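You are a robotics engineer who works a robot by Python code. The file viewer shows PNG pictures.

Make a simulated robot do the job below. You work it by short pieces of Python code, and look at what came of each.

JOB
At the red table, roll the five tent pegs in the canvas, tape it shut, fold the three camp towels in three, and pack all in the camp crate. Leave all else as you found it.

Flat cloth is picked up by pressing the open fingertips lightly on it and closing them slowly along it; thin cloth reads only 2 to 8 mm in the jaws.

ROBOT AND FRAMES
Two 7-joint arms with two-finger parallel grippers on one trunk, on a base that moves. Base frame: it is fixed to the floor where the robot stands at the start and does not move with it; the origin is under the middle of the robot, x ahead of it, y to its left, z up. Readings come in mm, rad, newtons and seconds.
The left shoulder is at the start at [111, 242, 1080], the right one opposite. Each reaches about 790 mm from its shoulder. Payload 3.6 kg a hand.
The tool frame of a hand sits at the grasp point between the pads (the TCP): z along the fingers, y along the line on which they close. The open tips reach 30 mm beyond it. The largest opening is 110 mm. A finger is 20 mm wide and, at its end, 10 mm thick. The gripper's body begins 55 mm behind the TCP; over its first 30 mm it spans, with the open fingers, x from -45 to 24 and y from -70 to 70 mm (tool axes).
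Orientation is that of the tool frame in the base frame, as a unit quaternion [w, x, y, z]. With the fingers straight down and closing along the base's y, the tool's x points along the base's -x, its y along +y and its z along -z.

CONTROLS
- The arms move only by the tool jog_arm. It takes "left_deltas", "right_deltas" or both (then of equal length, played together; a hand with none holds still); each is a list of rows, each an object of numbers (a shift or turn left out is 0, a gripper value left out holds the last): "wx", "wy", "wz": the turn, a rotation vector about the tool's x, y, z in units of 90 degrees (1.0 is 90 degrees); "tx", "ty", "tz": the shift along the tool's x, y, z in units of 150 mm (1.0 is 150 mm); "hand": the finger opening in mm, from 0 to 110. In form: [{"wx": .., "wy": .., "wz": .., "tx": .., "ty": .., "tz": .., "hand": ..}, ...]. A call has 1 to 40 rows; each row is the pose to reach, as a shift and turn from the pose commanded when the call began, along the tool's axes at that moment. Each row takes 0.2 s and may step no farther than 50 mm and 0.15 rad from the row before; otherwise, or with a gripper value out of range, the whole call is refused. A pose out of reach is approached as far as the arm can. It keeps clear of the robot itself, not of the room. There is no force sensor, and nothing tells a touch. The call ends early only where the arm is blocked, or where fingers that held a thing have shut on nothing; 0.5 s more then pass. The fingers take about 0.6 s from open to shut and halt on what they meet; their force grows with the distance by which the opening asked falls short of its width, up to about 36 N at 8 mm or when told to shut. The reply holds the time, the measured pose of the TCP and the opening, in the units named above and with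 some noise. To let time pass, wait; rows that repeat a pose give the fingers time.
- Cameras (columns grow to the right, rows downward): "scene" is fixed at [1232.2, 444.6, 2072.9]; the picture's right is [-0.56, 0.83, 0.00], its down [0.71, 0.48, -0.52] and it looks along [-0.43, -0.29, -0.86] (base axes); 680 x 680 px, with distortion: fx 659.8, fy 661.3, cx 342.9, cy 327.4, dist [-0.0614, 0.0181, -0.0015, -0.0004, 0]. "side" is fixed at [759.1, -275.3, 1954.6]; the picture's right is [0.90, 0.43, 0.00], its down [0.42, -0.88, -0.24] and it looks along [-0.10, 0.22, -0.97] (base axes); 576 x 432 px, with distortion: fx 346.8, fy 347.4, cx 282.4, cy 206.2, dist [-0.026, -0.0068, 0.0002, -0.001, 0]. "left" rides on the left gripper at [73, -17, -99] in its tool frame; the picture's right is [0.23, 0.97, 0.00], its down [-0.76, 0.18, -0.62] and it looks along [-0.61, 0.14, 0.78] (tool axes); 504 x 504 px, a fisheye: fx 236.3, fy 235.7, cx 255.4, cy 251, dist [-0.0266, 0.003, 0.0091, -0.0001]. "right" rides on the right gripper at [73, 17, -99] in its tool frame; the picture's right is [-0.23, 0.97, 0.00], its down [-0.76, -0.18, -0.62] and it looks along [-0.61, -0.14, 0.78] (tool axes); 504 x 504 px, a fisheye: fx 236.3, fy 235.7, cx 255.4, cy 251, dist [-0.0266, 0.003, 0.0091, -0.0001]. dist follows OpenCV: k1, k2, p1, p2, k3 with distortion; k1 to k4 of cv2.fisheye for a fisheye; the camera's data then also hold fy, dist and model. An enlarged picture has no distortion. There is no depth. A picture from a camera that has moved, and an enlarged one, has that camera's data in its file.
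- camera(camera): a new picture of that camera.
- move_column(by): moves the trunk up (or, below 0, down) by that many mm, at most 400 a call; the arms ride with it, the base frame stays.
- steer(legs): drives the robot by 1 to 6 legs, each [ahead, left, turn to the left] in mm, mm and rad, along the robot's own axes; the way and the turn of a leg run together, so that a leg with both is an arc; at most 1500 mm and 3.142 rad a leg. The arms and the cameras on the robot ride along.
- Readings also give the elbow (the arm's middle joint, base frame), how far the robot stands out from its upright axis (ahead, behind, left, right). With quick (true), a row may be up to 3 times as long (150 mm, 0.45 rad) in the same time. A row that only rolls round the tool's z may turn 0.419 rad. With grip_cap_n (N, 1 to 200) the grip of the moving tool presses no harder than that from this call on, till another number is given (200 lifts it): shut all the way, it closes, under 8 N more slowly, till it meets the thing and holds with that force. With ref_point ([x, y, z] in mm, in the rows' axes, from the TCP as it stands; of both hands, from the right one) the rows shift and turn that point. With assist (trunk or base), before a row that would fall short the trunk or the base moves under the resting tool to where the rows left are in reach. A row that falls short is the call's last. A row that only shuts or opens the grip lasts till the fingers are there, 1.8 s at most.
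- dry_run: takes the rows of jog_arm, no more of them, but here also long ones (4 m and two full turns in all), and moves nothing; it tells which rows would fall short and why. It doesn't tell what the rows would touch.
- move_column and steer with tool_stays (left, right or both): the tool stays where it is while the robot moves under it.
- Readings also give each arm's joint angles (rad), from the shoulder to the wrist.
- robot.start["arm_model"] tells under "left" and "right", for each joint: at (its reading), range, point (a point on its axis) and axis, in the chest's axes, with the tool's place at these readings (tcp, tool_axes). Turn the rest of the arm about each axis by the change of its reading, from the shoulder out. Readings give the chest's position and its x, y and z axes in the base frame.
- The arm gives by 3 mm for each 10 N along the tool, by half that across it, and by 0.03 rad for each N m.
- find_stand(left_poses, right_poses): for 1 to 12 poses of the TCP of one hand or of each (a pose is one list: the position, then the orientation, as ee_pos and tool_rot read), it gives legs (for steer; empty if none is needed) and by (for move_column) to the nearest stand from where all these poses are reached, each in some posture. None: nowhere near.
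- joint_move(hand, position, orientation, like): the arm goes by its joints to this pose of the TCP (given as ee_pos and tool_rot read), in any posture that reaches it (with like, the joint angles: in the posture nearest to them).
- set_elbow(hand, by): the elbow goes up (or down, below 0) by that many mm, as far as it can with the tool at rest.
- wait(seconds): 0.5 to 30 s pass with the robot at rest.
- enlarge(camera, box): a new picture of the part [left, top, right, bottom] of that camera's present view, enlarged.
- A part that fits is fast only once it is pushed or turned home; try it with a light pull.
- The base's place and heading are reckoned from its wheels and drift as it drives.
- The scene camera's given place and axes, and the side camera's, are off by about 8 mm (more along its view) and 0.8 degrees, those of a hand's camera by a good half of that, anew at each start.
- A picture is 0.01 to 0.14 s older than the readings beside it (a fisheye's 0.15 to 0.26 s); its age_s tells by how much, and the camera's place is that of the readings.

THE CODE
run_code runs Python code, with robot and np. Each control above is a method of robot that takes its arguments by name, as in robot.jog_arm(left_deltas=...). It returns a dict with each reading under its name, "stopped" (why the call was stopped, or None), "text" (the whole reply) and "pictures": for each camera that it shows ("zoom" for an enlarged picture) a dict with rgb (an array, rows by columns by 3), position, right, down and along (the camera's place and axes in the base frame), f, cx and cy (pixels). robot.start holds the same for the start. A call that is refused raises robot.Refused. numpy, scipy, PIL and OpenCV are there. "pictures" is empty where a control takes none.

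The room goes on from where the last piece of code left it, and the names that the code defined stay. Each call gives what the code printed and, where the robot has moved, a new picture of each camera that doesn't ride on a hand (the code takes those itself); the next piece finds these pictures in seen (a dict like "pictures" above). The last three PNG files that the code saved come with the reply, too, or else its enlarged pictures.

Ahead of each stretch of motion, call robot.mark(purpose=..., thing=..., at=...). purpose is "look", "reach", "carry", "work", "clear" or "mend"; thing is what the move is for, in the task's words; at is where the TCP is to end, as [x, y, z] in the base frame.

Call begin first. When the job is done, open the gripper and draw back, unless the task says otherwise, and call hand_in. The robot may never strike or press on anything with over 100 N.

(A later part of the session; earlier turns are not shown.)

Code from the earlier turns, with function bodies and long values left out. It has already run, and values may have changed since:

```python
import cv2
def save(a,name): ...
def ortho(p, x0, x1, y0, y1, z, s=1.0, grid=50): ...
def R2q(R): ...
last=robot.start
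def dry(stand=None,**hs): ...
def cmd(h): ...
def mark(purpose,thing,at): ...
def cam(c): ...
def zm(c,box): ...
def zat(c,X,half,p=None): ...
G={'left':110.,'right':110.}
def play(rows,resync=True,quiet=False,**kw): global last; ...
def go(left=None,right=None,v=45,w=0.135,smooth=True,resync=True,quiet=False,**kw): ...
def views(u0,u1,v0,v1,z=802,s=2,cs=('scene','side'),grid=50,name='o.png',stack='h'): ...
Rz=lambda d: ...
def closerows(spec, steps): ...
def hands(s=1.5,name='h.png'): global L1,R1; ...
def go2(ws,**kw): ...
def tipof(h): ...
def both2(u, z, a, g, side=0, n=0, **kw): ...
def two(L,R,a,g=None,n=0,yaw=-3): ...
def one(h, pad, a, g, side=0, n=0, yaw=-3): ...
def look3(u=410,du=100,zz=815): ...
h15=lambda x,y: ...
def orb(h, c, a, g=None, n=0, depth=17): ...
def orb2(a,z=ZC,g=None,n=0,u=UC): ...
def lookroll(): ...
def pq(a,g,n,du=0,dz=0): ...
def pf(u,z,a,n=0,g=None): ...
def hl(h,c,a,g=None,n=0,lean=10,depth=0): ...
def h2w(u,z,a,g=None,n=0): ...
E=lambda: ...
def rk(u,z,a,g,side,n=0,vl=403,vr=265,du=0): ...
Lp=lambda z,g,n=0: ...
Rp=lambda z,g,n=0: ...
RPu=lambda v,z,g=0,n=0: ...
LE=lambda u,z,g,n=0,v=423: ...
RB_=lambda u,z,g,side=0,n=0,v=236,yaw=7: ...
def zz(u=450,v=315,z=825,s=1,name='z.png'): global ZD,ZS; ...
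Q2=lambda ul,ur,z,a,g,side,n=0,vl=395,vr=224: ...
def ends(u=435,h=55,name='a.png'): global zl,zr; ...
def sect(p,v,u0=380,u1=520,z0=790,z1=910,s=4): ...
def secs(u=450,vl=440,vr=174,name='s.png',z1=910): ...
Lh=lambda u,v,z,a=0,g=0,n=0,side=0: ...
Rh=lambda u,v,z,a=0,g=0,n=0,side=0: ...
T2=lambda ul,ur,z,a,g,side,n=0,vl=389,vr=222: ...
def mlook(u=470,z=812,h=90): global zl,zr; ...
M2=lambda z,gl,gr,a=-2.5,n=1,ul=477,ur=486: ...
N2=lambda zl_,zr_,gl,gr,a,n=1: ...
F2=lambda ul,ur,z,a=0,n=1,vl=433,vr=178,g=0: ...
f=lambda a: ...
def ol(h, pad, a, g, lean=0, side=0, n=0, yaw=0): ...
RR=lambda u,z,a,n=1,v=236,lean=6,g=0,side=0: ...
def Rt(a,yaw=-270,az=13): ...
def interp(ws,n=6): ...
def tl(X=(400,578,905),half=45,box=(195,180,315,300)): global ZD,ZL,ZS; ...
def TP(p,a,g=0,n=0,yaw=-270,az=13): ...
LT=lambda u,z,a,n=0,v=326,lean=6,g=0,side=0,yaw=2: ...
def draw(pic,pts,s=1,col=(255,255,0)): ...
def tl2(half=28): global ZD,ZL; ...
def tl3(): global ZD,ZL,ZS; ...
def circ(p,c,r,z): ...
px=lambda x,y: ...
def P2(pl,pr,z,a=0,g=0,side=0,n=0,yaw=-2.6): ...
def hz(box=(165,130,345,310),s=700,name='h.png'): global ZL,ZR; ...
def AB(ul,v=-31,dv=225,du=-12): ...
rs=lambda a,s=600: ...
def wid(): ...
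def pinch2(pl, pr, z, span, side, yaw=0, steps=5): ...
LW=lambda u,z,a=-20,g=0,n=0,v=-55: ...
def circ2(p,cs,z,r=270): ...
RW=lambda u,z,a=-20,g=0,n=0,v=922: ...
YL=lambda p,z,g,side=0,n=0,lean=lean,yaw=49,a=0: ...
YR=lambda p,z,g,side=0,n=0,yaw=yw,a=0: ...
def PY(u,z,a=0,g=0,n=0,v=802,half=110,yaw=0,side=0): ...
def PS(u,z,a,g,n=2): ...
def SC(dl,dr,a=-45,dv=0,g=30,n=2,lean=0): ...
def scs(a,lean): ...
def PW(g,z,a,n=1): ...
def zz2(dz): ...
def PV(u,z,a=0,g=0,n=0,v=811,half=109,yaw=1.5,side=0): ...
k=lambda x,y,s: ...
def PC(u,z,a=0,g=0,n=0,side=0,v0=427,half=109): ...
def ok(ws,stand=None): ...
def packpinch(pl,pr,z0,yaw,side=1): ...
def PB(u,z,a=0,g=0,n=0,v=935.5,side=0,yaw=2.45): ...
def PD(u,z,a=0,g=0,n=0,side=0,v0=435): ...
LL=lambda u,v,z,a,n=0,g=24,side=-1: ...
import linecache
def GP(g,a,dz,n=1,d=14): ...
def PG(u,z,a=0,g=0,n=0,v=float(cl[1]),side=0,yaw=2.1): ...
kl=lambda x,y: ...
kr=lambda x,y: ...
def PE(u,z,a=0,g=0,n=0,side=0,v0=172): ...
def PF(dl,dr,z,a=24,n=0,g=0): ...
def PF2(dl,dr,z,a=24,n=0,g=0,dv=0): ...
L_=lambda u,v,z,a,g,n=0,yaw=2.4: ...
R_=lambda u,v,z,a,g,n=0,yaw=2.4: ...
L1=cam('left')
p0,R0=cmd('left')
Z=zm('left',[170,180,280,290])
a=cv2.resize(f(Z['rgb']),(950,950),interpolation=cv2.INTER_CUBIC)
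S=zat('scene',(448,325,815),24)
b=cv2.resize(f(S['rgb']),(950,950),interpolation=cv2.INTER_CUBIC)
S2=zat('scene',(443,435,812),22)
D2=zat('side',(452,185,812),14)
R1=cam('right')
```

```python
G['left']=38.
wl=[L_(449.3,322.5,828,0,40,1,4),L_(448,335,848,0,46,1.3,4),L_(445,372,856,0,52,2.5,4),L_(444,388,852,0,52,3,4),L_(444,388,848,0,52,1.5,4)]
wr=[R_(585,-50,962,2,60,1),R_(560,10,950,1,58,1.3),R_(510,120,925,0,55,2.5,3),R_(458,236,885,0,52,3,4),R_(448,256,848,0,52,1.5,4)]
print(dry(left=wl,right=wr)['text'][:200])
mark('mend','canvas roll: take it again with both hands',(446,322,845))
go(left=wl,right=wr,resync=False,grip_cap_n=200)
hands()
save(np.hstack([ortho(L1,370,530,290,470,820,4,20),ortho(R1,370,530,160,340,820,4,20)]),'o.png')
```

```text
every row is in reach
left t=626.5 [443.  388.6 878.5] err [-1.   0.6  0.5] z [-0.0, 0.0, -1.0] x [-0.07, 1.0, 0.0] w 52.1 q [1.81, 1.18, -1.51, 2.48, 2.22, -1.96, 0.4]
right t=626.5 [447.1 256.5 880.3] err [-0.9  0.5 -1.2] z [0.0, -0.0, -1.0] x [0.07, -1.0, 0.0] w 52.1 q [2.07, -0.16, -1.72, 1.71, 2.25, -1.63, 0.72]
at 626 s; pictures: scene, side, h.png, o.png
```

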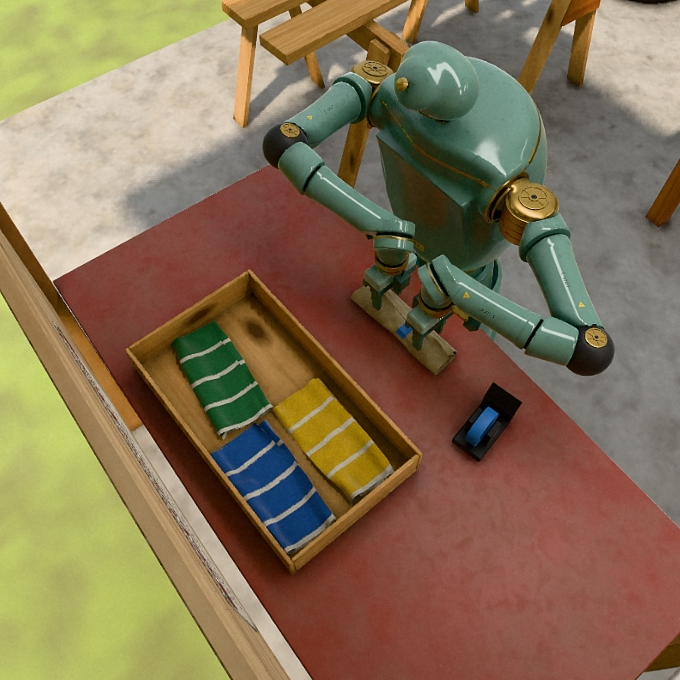

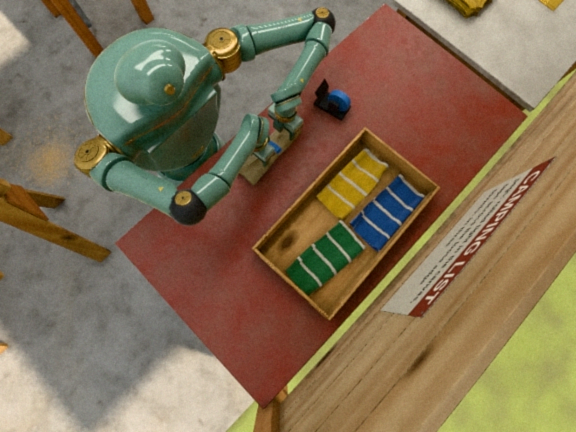

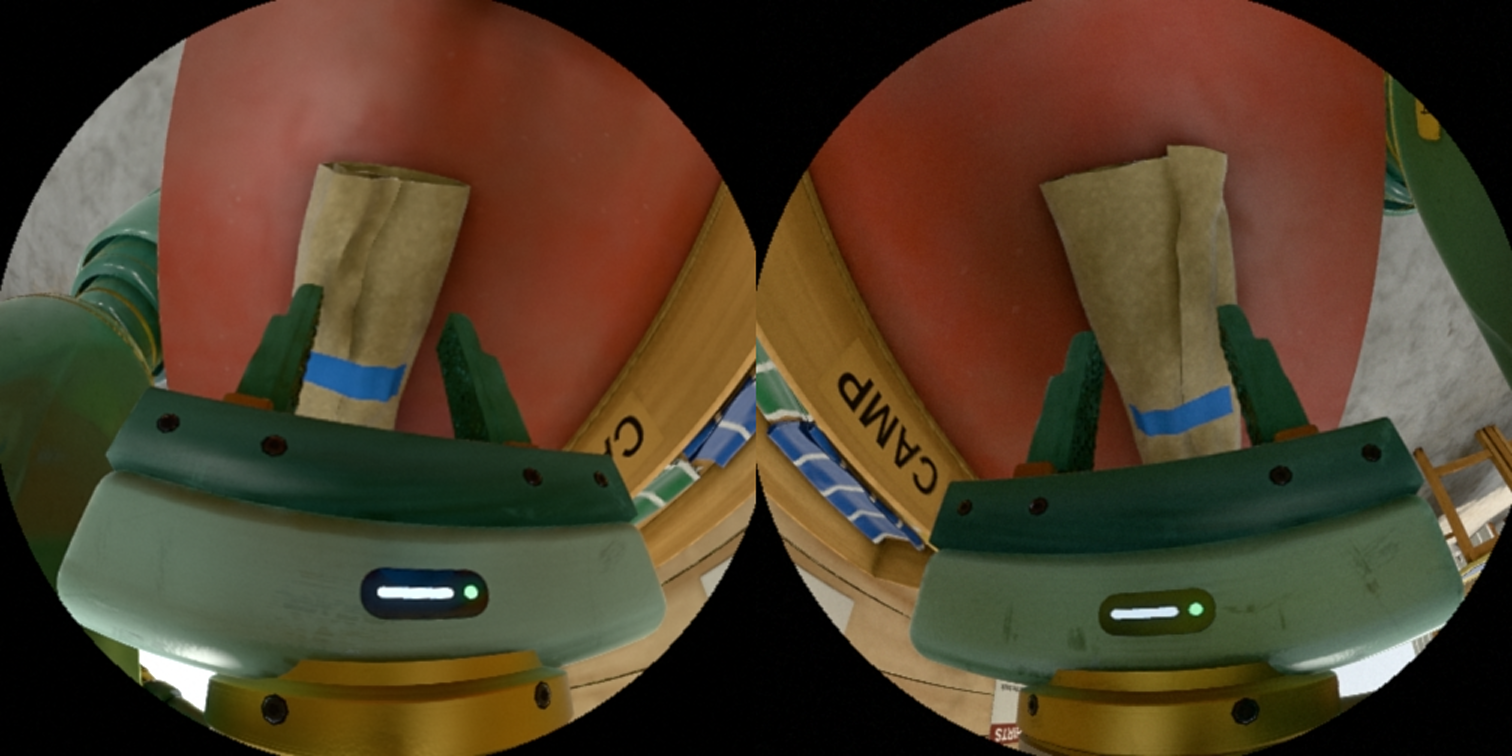

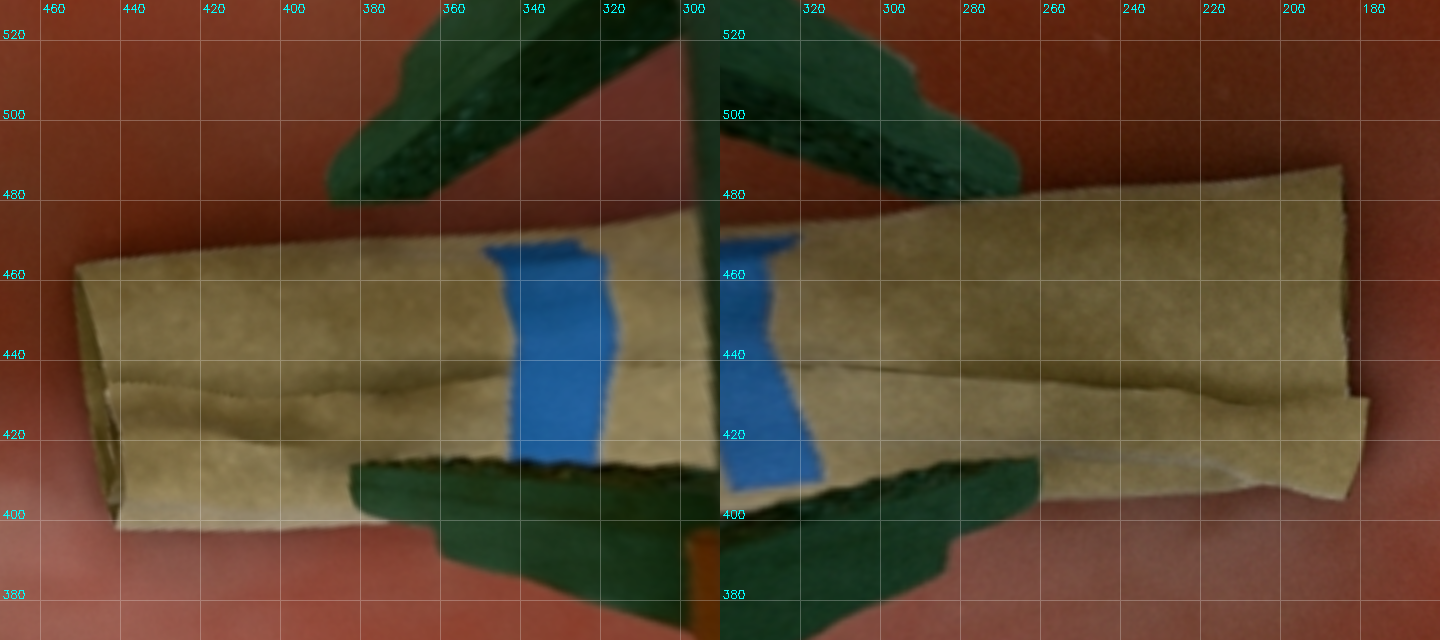

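```python
S=zat('scene',(443,328,818),22); Zl=zm('left',[190,205,290,305]); Zr=zm('right',[235,220,335,320])
save(np.hstack([cv2.resize(f(x['rgb']),(660,660),interpolation=cv2.INTER_CUBIC) for x in (S,Zl,Zr)]),'h.png')
save(np.hstack([ortho(L1,370,510,290,470,811,5,20),ortho(R1,370,510,160,340,811,5,20)]),'o.png')
views(370,530,150,470,z=812,s=3,grid=20,name='o2.png',stack='v')
```

```text
at 626 s; pictures: h.png, o.png, o2.png
```

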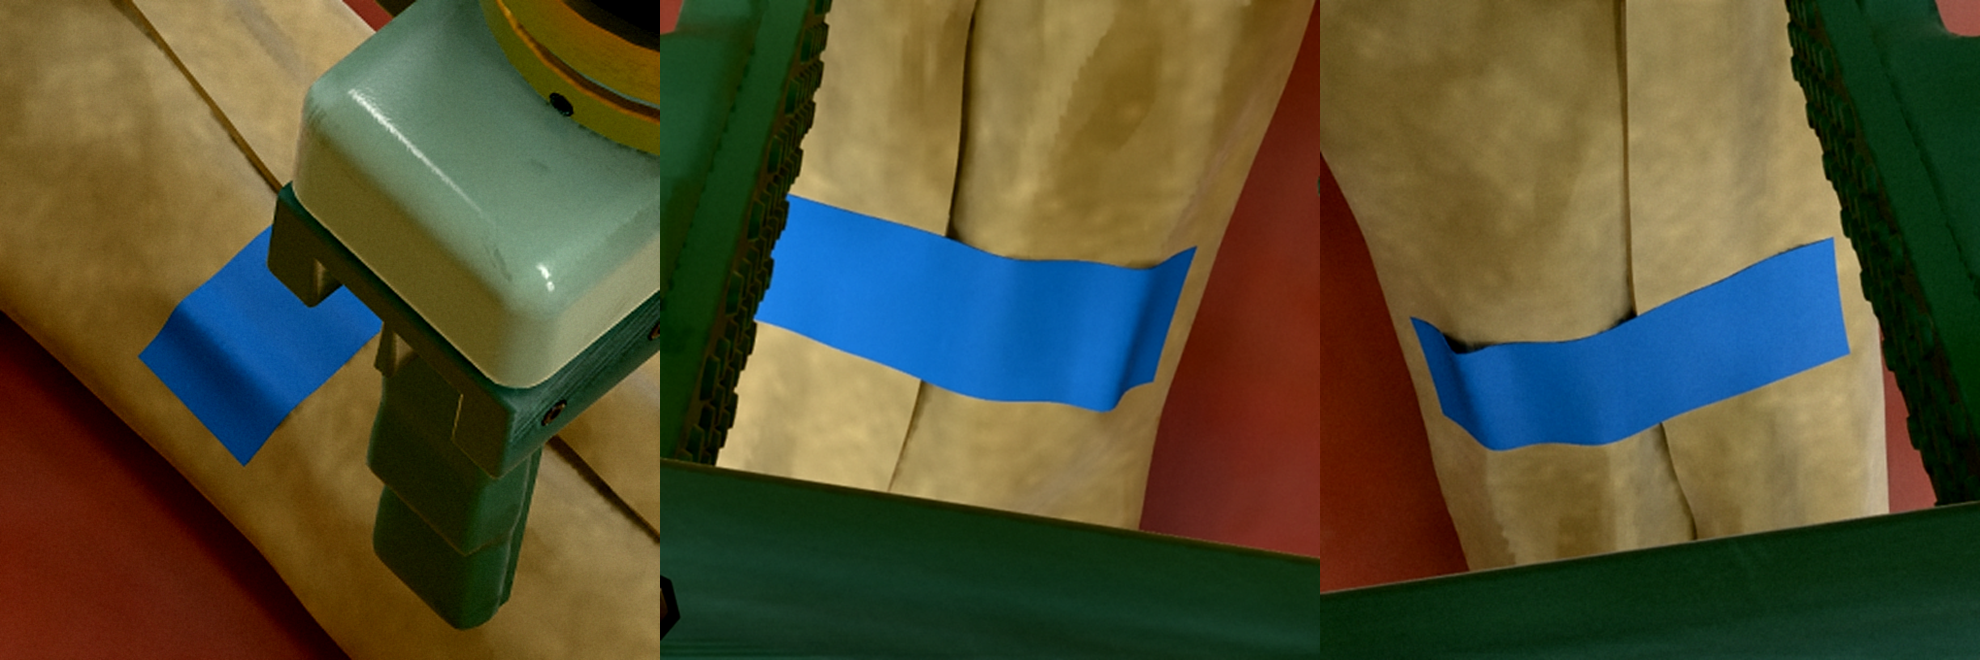

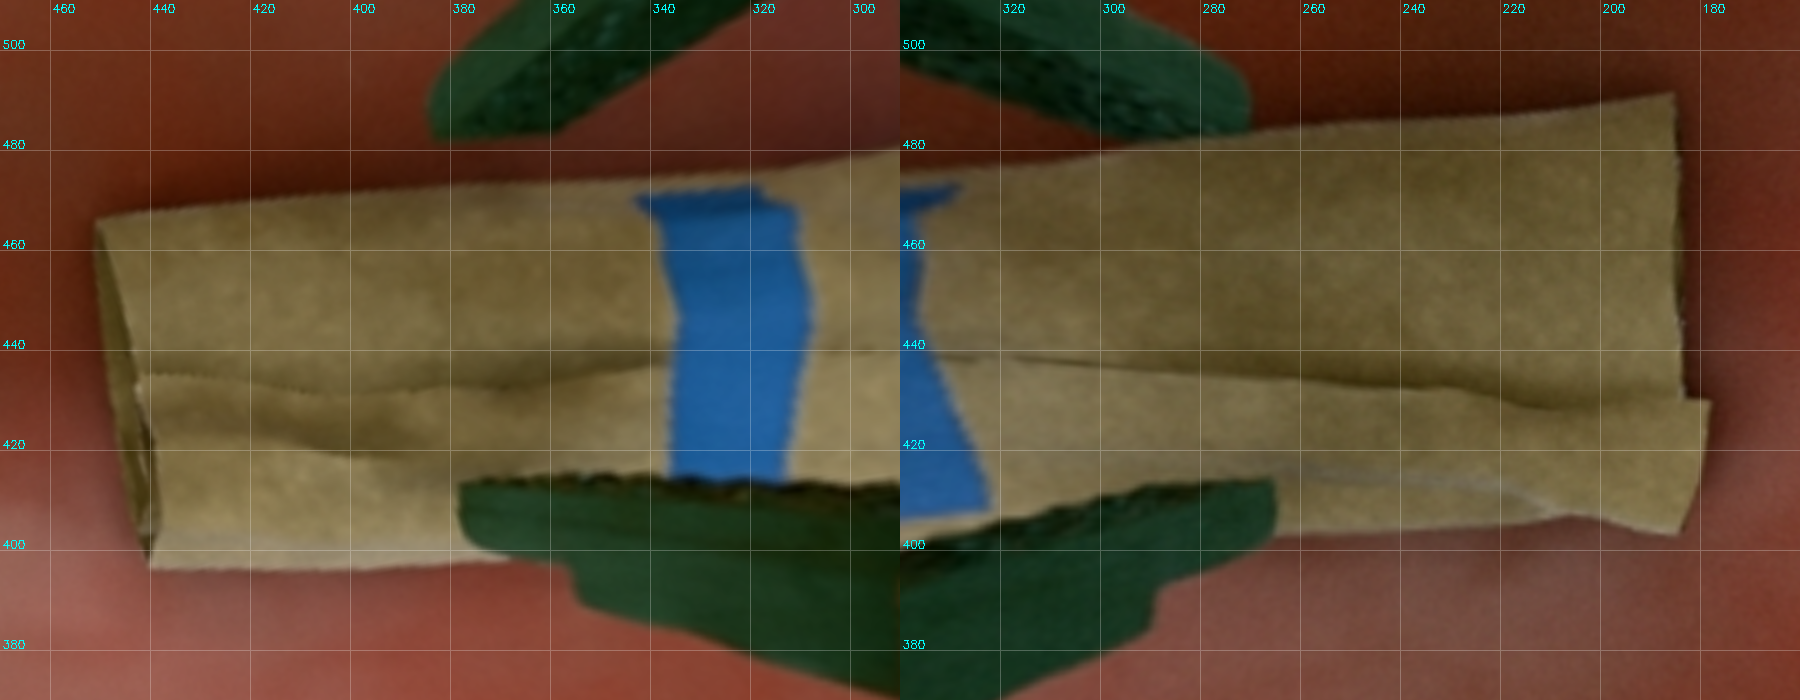

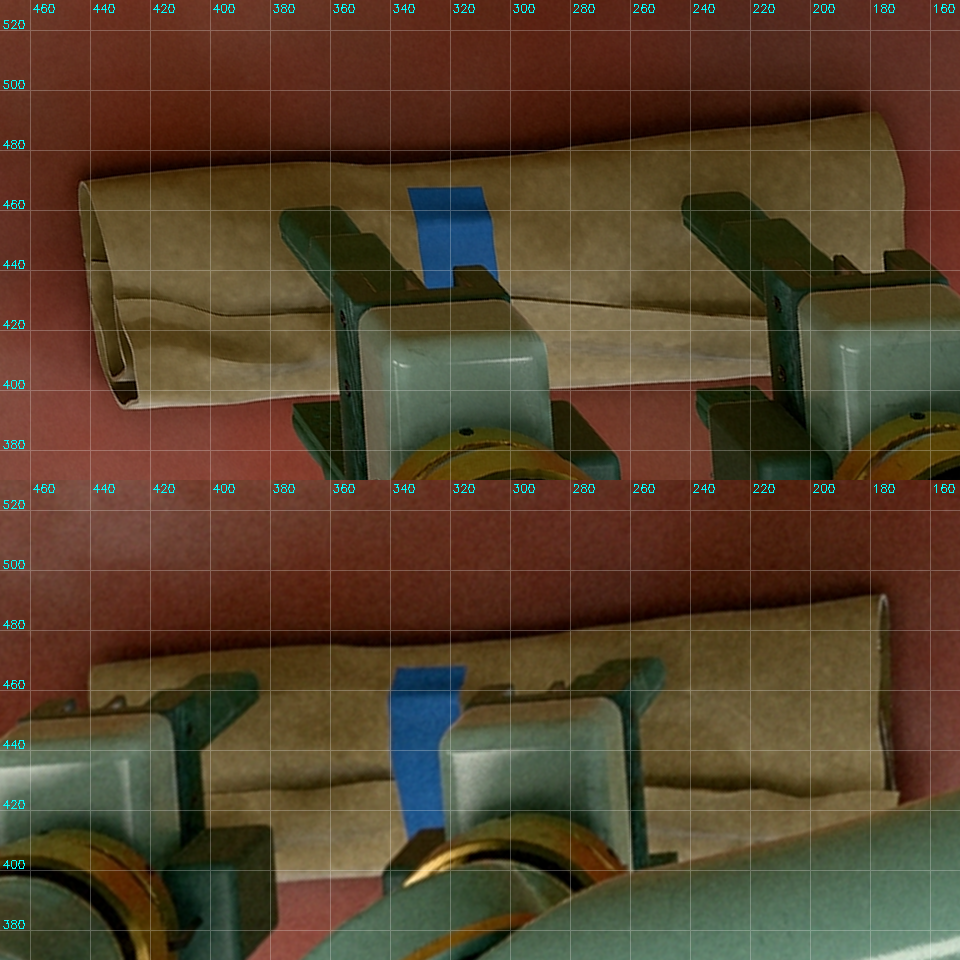

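```python
ql,qr=(434,388),(441,256)
go2([P2(ql,qr,828,0,50,0,1.5,3.5),P2(ql,qr,(816.5,816.5),0,50,0,2,3.5)],resync=False)
print(E())
hz((150,110,370,330),s=800)
```

```text
left t=627.8 [434.  388.6 846.8] err [-0.   0.6  0.3] z [-0.0, 0.0, -1.0] x [-0.06, 1.0, 0.0] w 49.2 q [1.71, 1.19, -1.53, 2.51, 2.07, -1.9, 0.38]
right t=627.8 [440.7 257.3 849.8] err [-0.3  1.3 -0.2] z [0.0, -0.0, -1.0] x [0.06, -1.0, 0.0] w 49.2 q [2.01, -0.18, -1.77, 1.72, 2.16, -1.58, 0.74]
[0.3, -0.2]
at 628 s; pictures: scene, side, h.png
```

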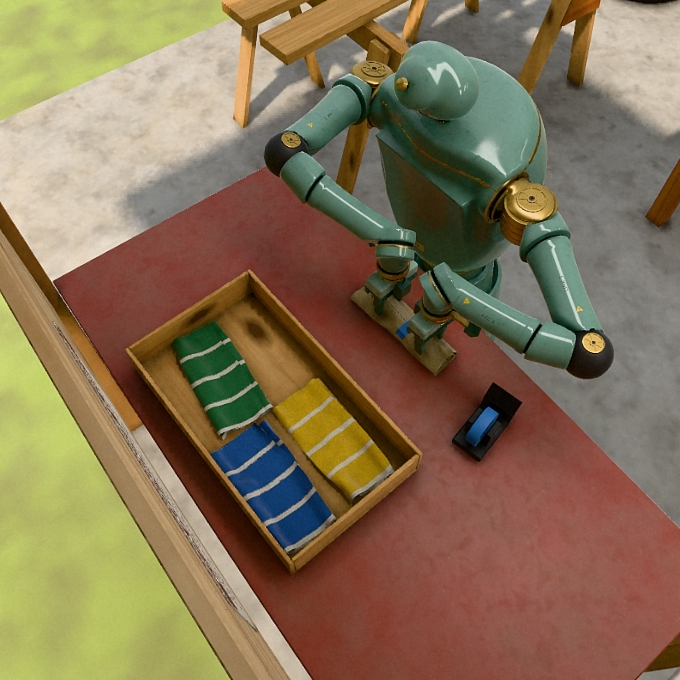

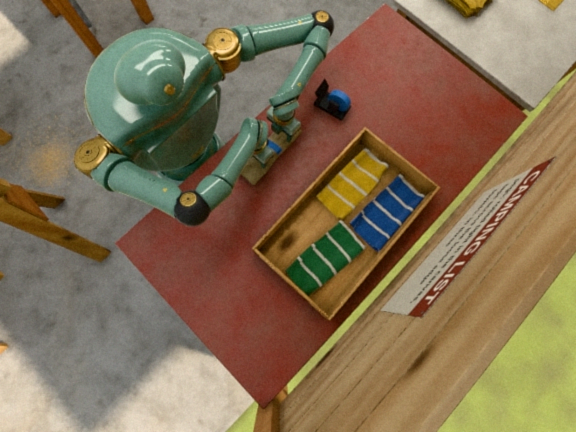

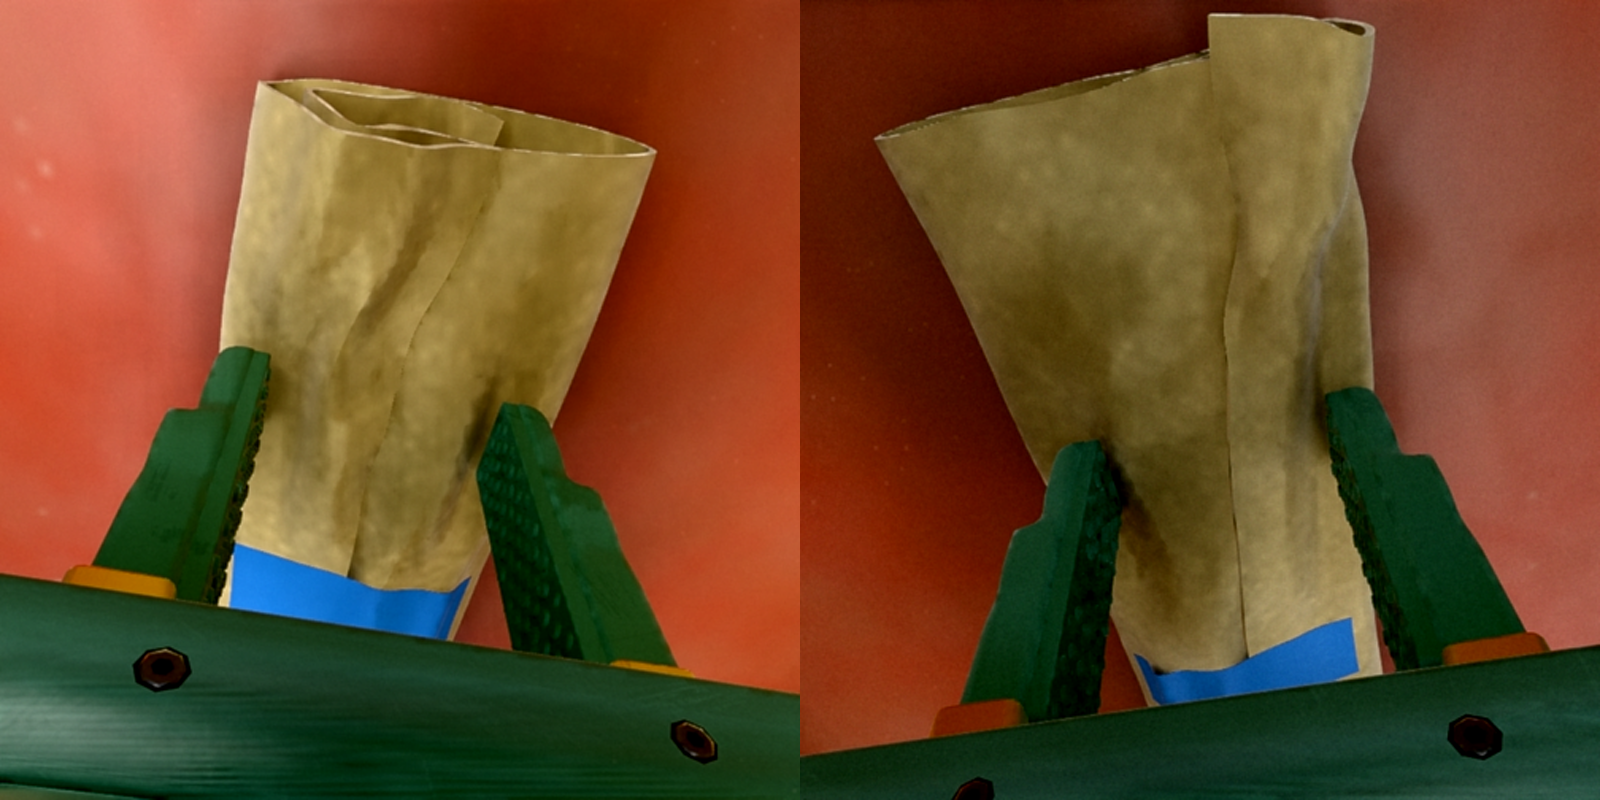

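```python
Q=lambda g,dz=0,n=1:P2(ql,qr,(814.3+dz,815.8+dz),0,g,0,n,3.5)
go2([Q(50),Q(43),Q(36),Q(29),Q(24,.3)],resync=False,smooth=False)
print(E())
hz((150,110,370,330),s=800)
```

```text
left t=629.8 [433.8 388.1 846.4] err [-0.2  0.1  1.8] z [0.0, 0.0, -1.0] x [-0.06, 1.0, 0.0] w 24.4 q [1.7, 1.19, -1.53, 2.51, 2.06, -1.89, 0.38]
right t=629.8 [441.2 256.6 850.2] err [0.2 0.6 0.6] z [0.0, -0.0, -1.0] x [0.06, -1.0, 0.0] w 23.4 q [2.01, -0.18, -1.77, 1.72, 2.17, -1.58, 0.75]
[1.8, 0.6]
at 630 s; pictures: scene, side, h.png
```

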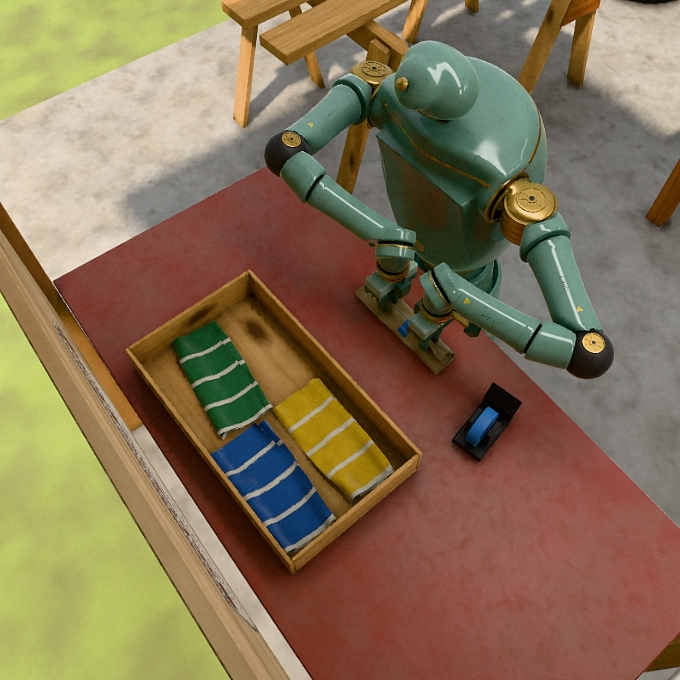

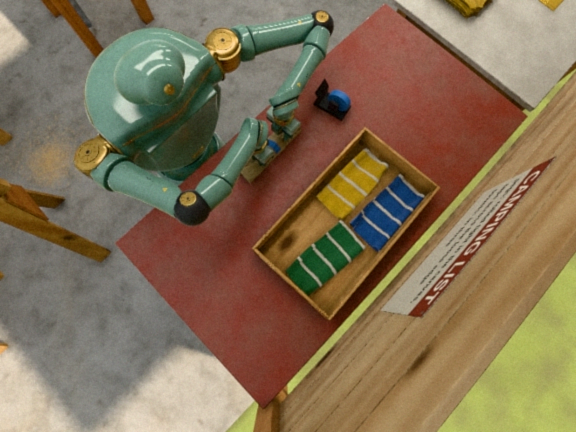

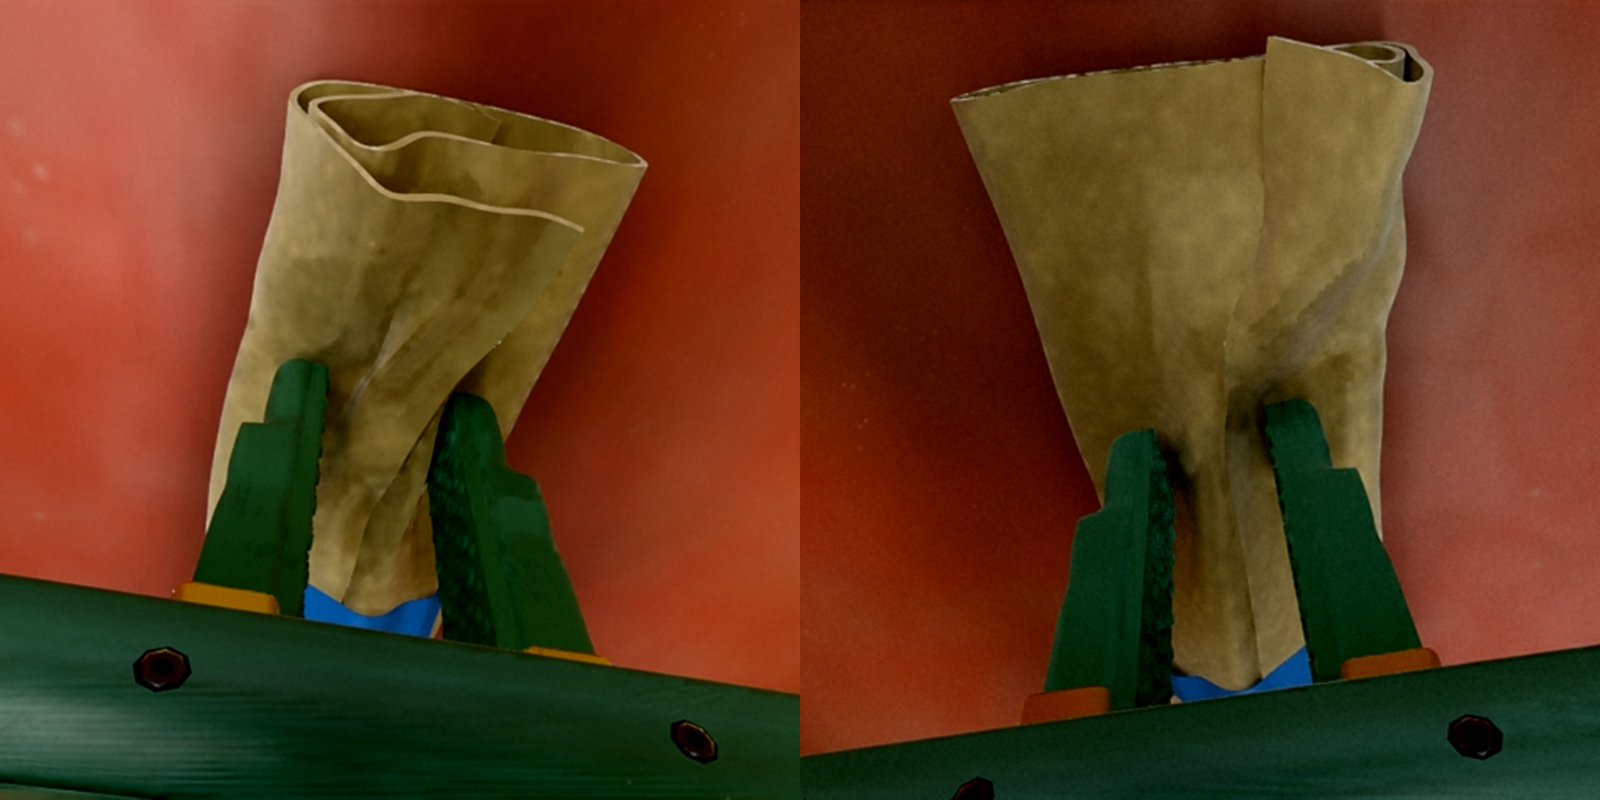

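```python
go2([Q(18,.6),Q(12,1.0),Q(6,1.6),Q(0,2.2,2)],resync=False,smooth=False)
print(wid(),E())
hz((150,110,370,330),s=800)
S=zat('scene',(440,325,822),30); D=zat('side',(440,325,822),18)
save(np.hstack([cv2.resize(f(S['rgb']),(800,800),interpolation=cv2.INTER_CUBIC),cv2.resize(f(D['rgb']),(1000,800),interpolation=cv2.INTER_CUBIC)]),'e.png')
```

```text
left t=632.2 [432.8 388.8 847.8] err [-1.2  0.8  1.3] z [-0.0, -0.0, -1.0] x [-0.06, 1.0, -0.0] w 6.9 q [1.7, 1.2, -1.53, 2.51, 2.08, -1.89, 0.37]
right t=632.2 [440.9 257.1 854.4] err [-0.1  1.1  2.9] z [0.0, 0.0, -1.0] x [0.06, -1.0, -0.0] w 3.0 q [2.02, -0.18, -1.76, 1.73, 2.17, -1.58, 0.75]
[6.9, 3.0] [1.3, 2.9]
at 634 s; pictures: scene, side, h.png, e.png
```

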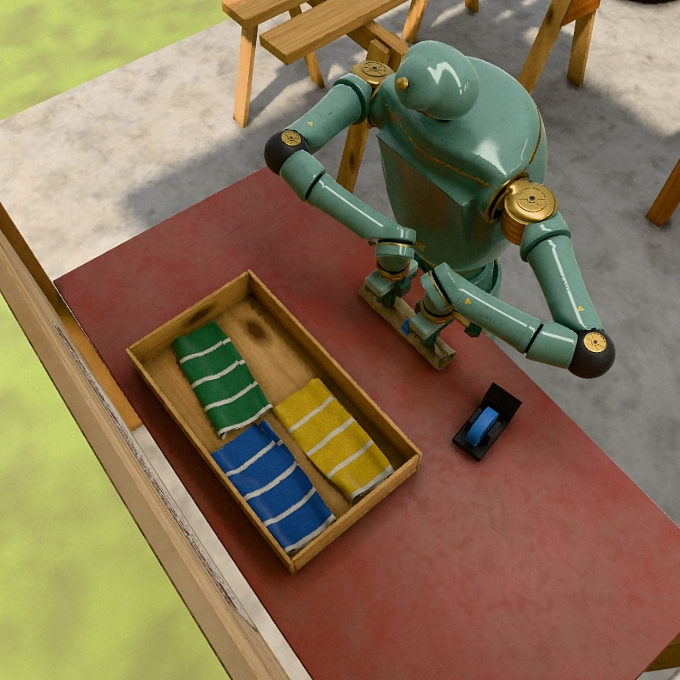

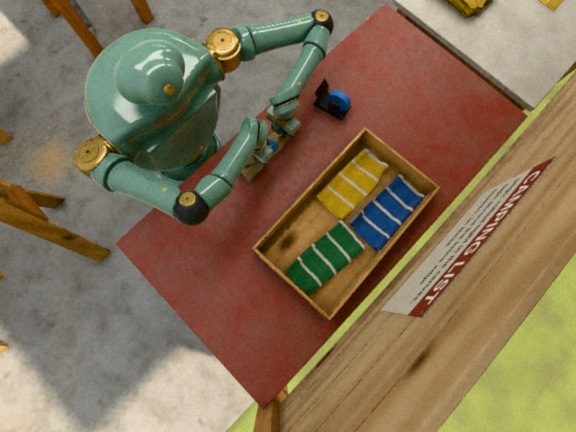

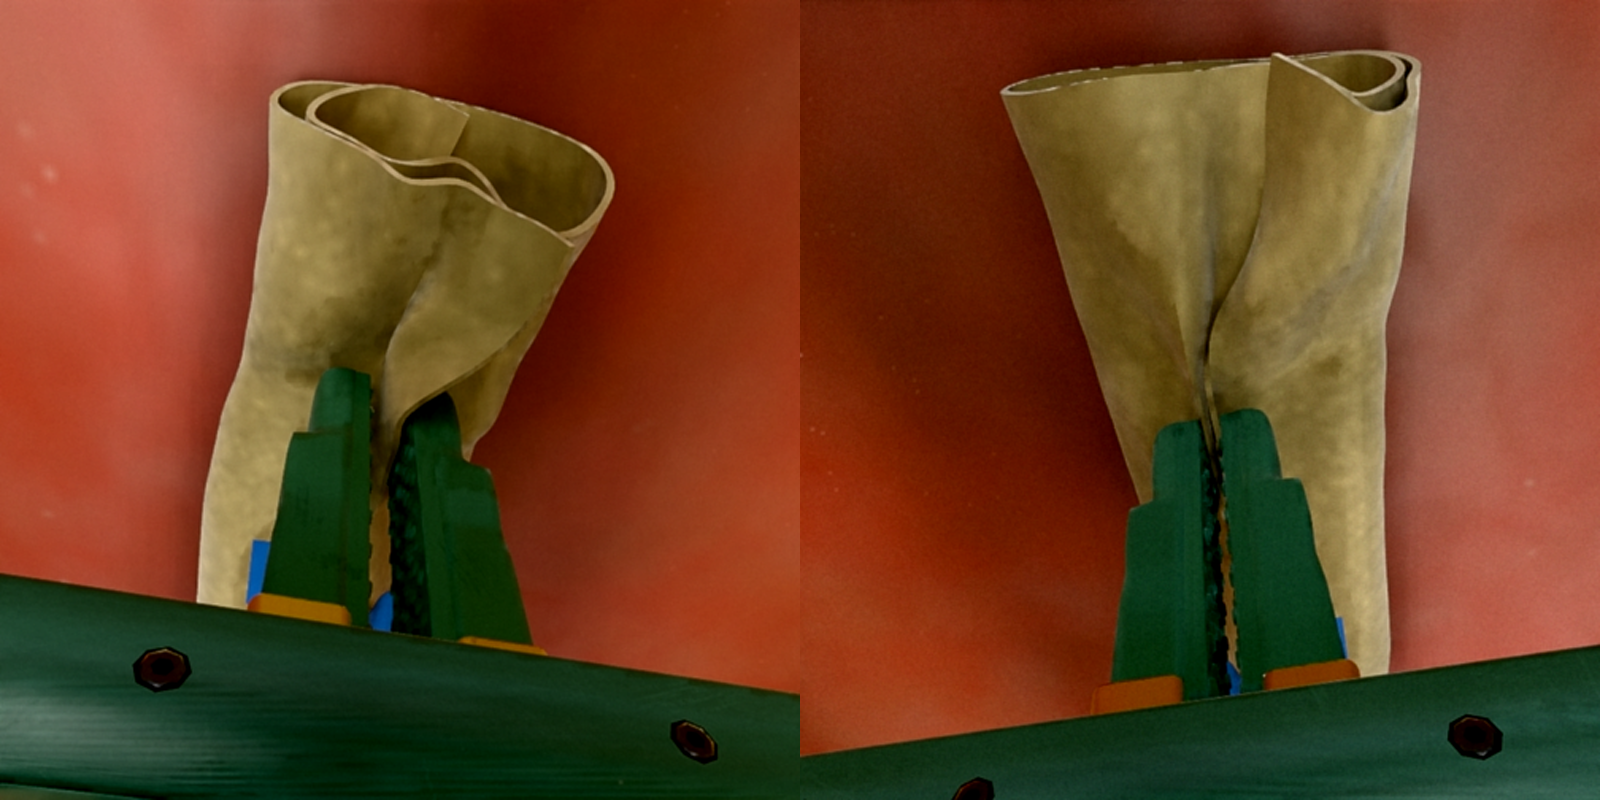

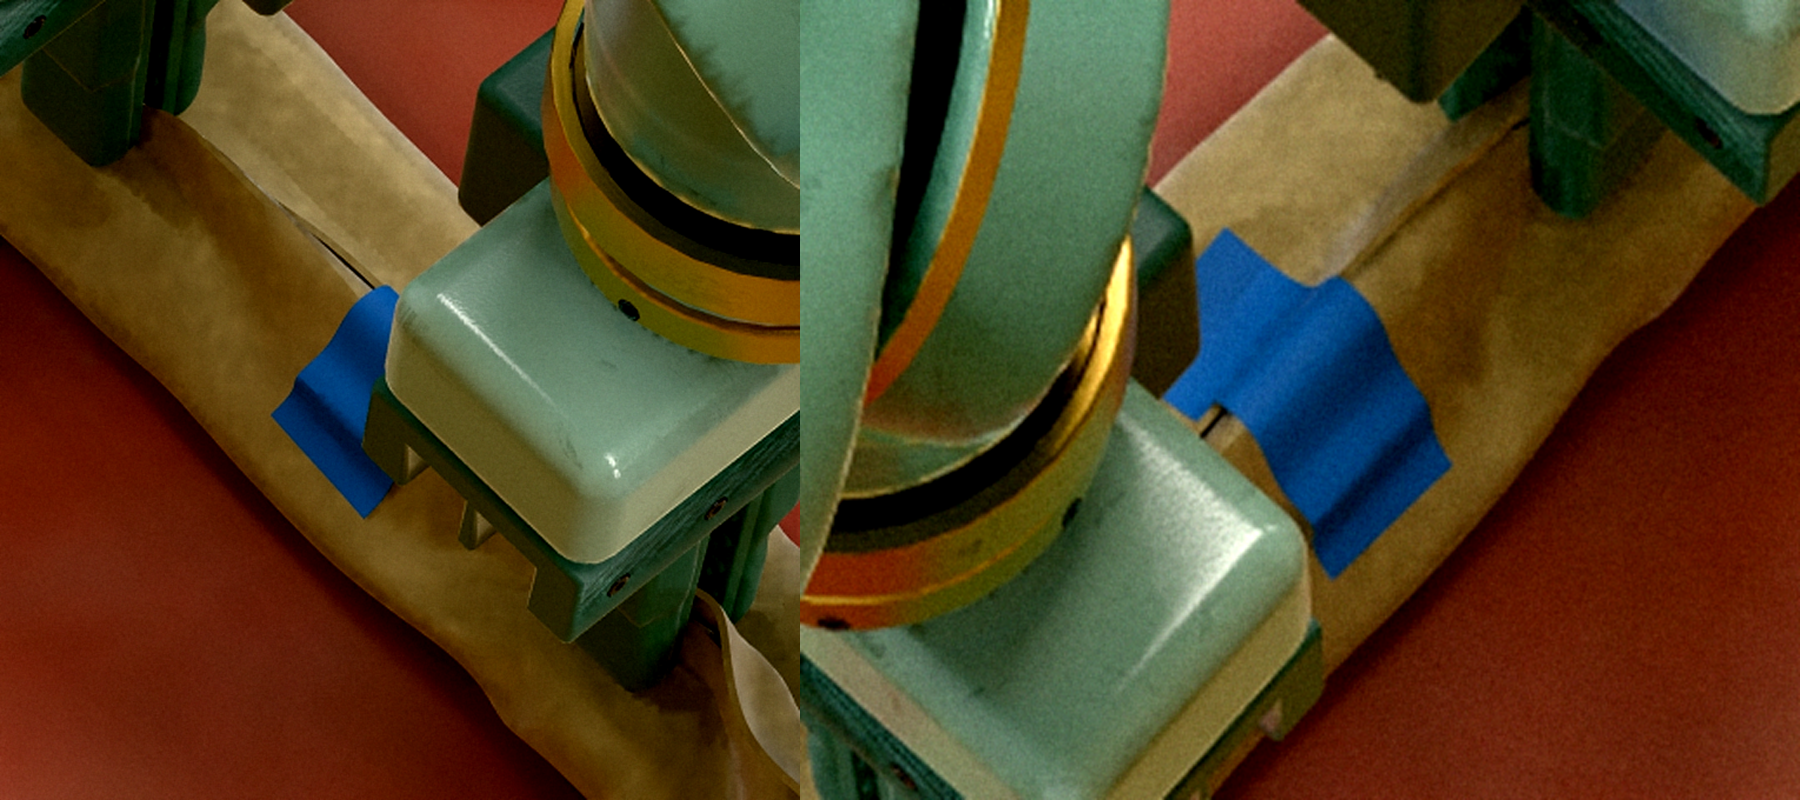

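```python
mark('carry','canvas roll',(722,186,860))
go2([P2(ql,qr,(822,824),0,0,0,1.5,3.5),P2(ql,qr,(843,844),0,0,0,2.5,3.5)],resync=False)
print(wid(),E())
hz((150,110,370,330),s=800)
S=zat('scene',(440,325,835),75); D=zat('side',(440,320,835),45)
save(np.hstack([cv2.resize(f(S['rgb']),(850,850),interpolation=cv2.INTER_CUBIC),cv2.resize(f(D['rgb']),(1050,850),interpolation=cv2.INTER_CUBIC)]),'e.png')
```

```text
left t=635.8 [433.5 389.1 873. ] err [-0.5  1.1  0. ] z [-0.0, -0.01, -1.0] x [-0.06, 1.0, -0.01] w 6.3 q [1.78, 1.2, -1.5, 2.51, 2.2, -1.94, 0.4]
right t=635.8 [441.  256.7 877.1] err [-0.   0.7 -0.4] z [-0.0, -0.0, -1.0] x [0.06, -1.0, 0.0] w 3.0 q [2.07, -0.17, -1.73, 1.73, 2.24, -1.61, 0.75]
[6.3, 3.0] [0.0, -0.4]
at 636 s; pictures: scene, side, h.png, e.png
```

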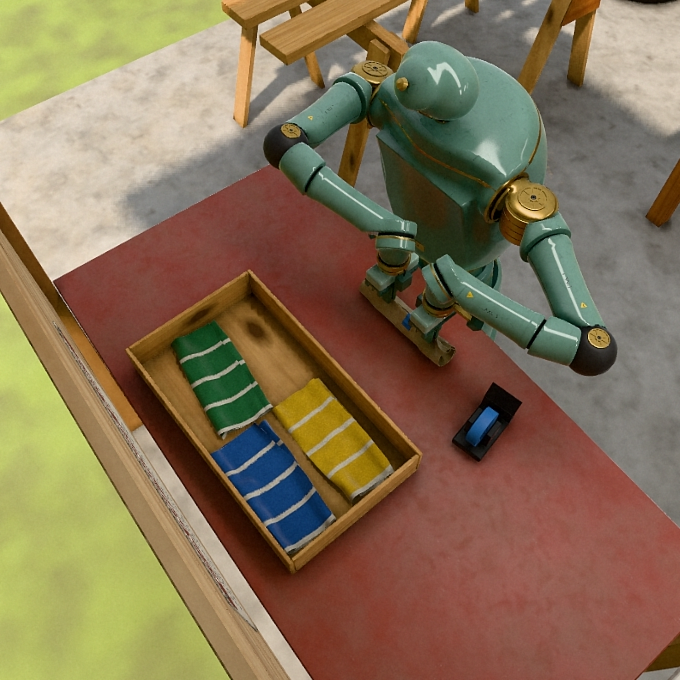

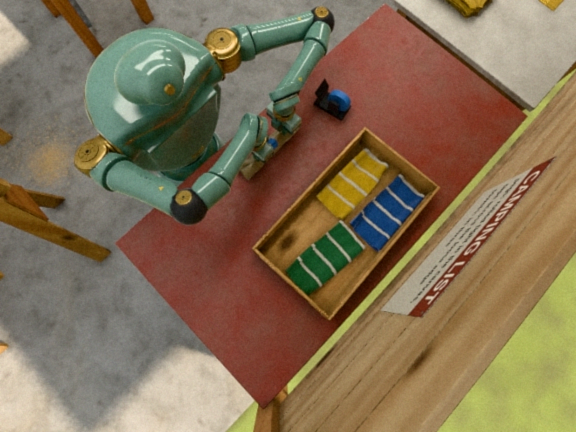

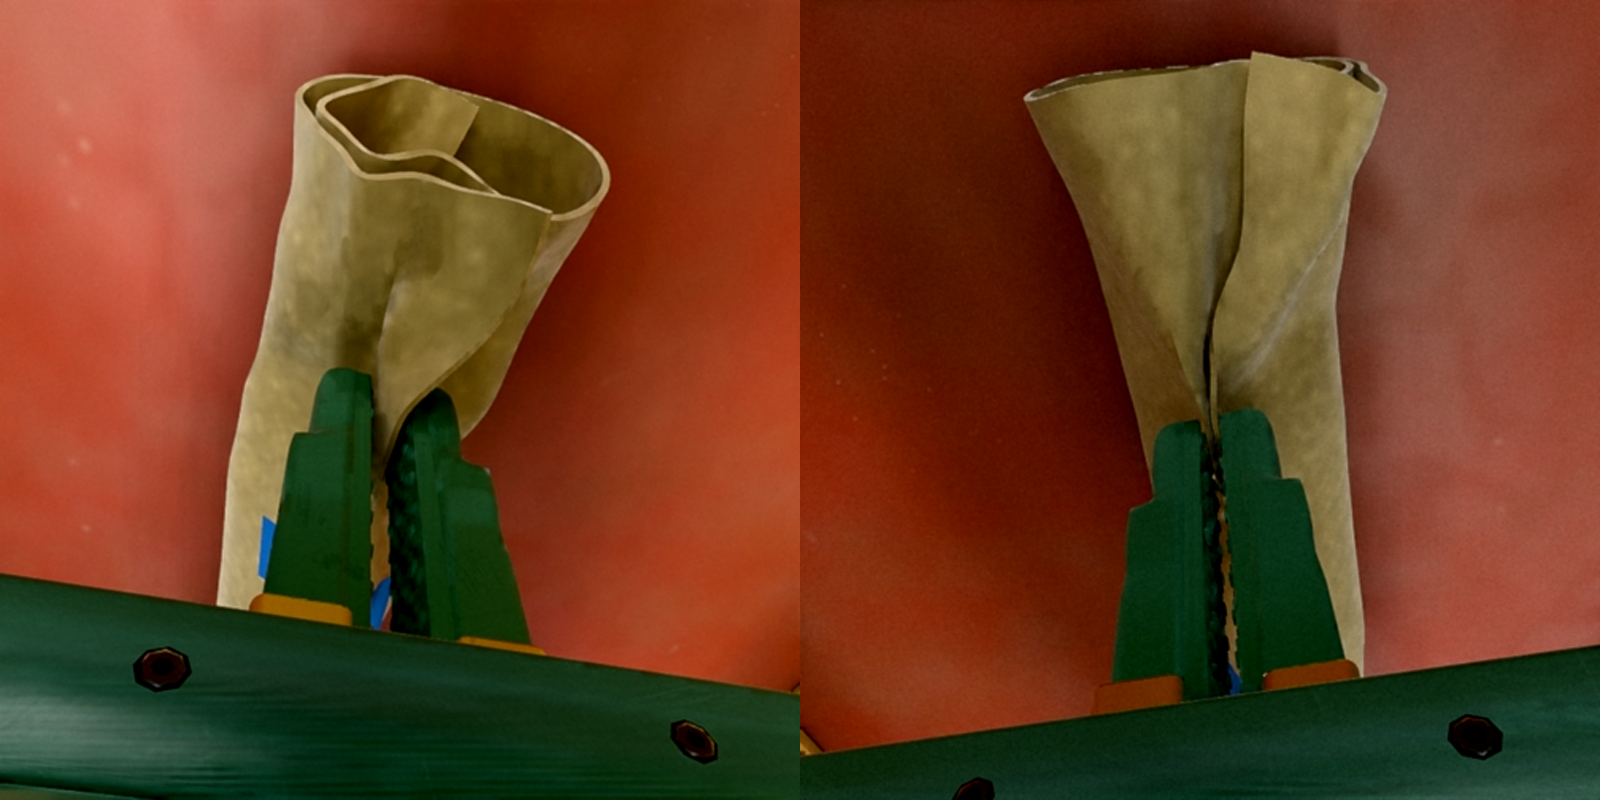

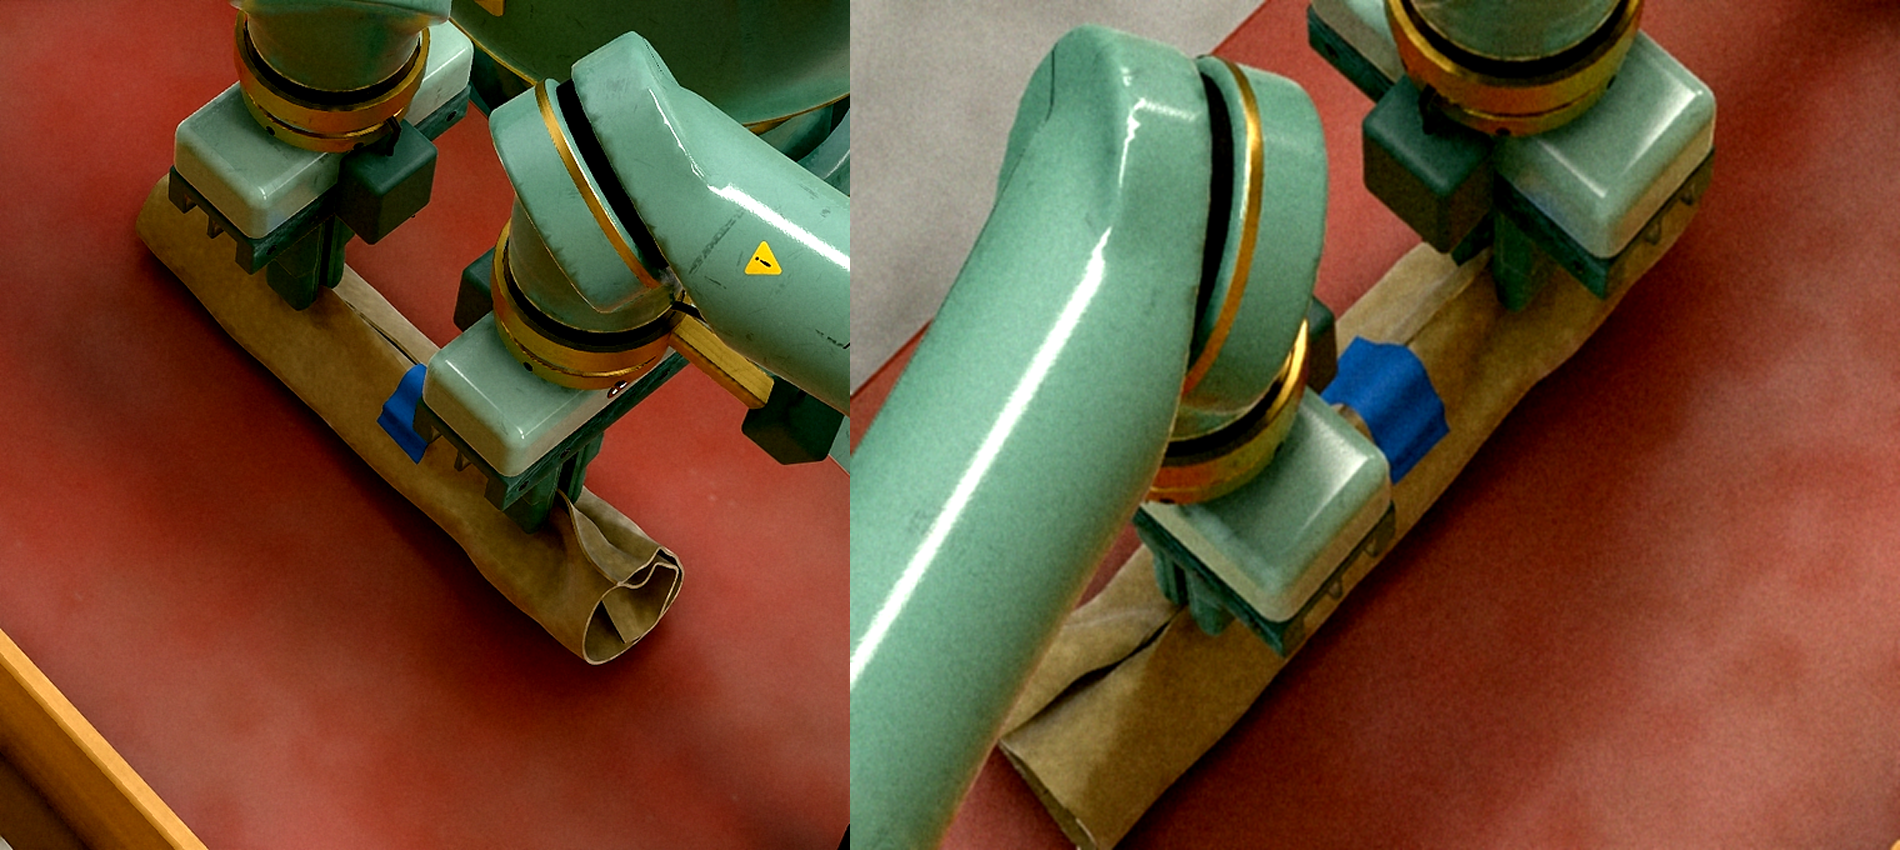

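```python
go2([P2(ql,qr,(872,872),0,0,0,2.5,3.5)],resync=False)
print(wid(),E())
hz((150,110,370,330),s=800)
S=zat('scene',(440,325,855),75); D=zat('side',(440,320,855),48)
save(np.hstack([cv2.resize(f(S['rgb']),(850,850),interpolation=cv2.INTER_CUBIC),cv2.resize(f(D['rgb']),(1050,850),interpolation=cv2.INTER_CUBIC)]),'e.png')
```

```text
left t=637.2 [433.3 388.3 901.9] err [-0.7  0.3 -0.1] z [-0.0, -0.01, -1.0] x [-0.06, 1.0, -0.01] w 6.3 q [1.88, 1.19, -1.48, 2.51, 2.34, -2.0, 0.43]
right t=637.2 [440.7 256.7 904.9] err [-0.3  0.7 -0.6] z [-0.0, -0.0, -1.0] x [0.06, -1.0, 0.0] w 3.0 q [2.11, -0.16, -1.68, 1.72, 2.32, -1.66, 0.76]
[6.3, 3.0] [-0.1, -0.6]
at 637 s; pictures: scene, side, h.png, e.png
```

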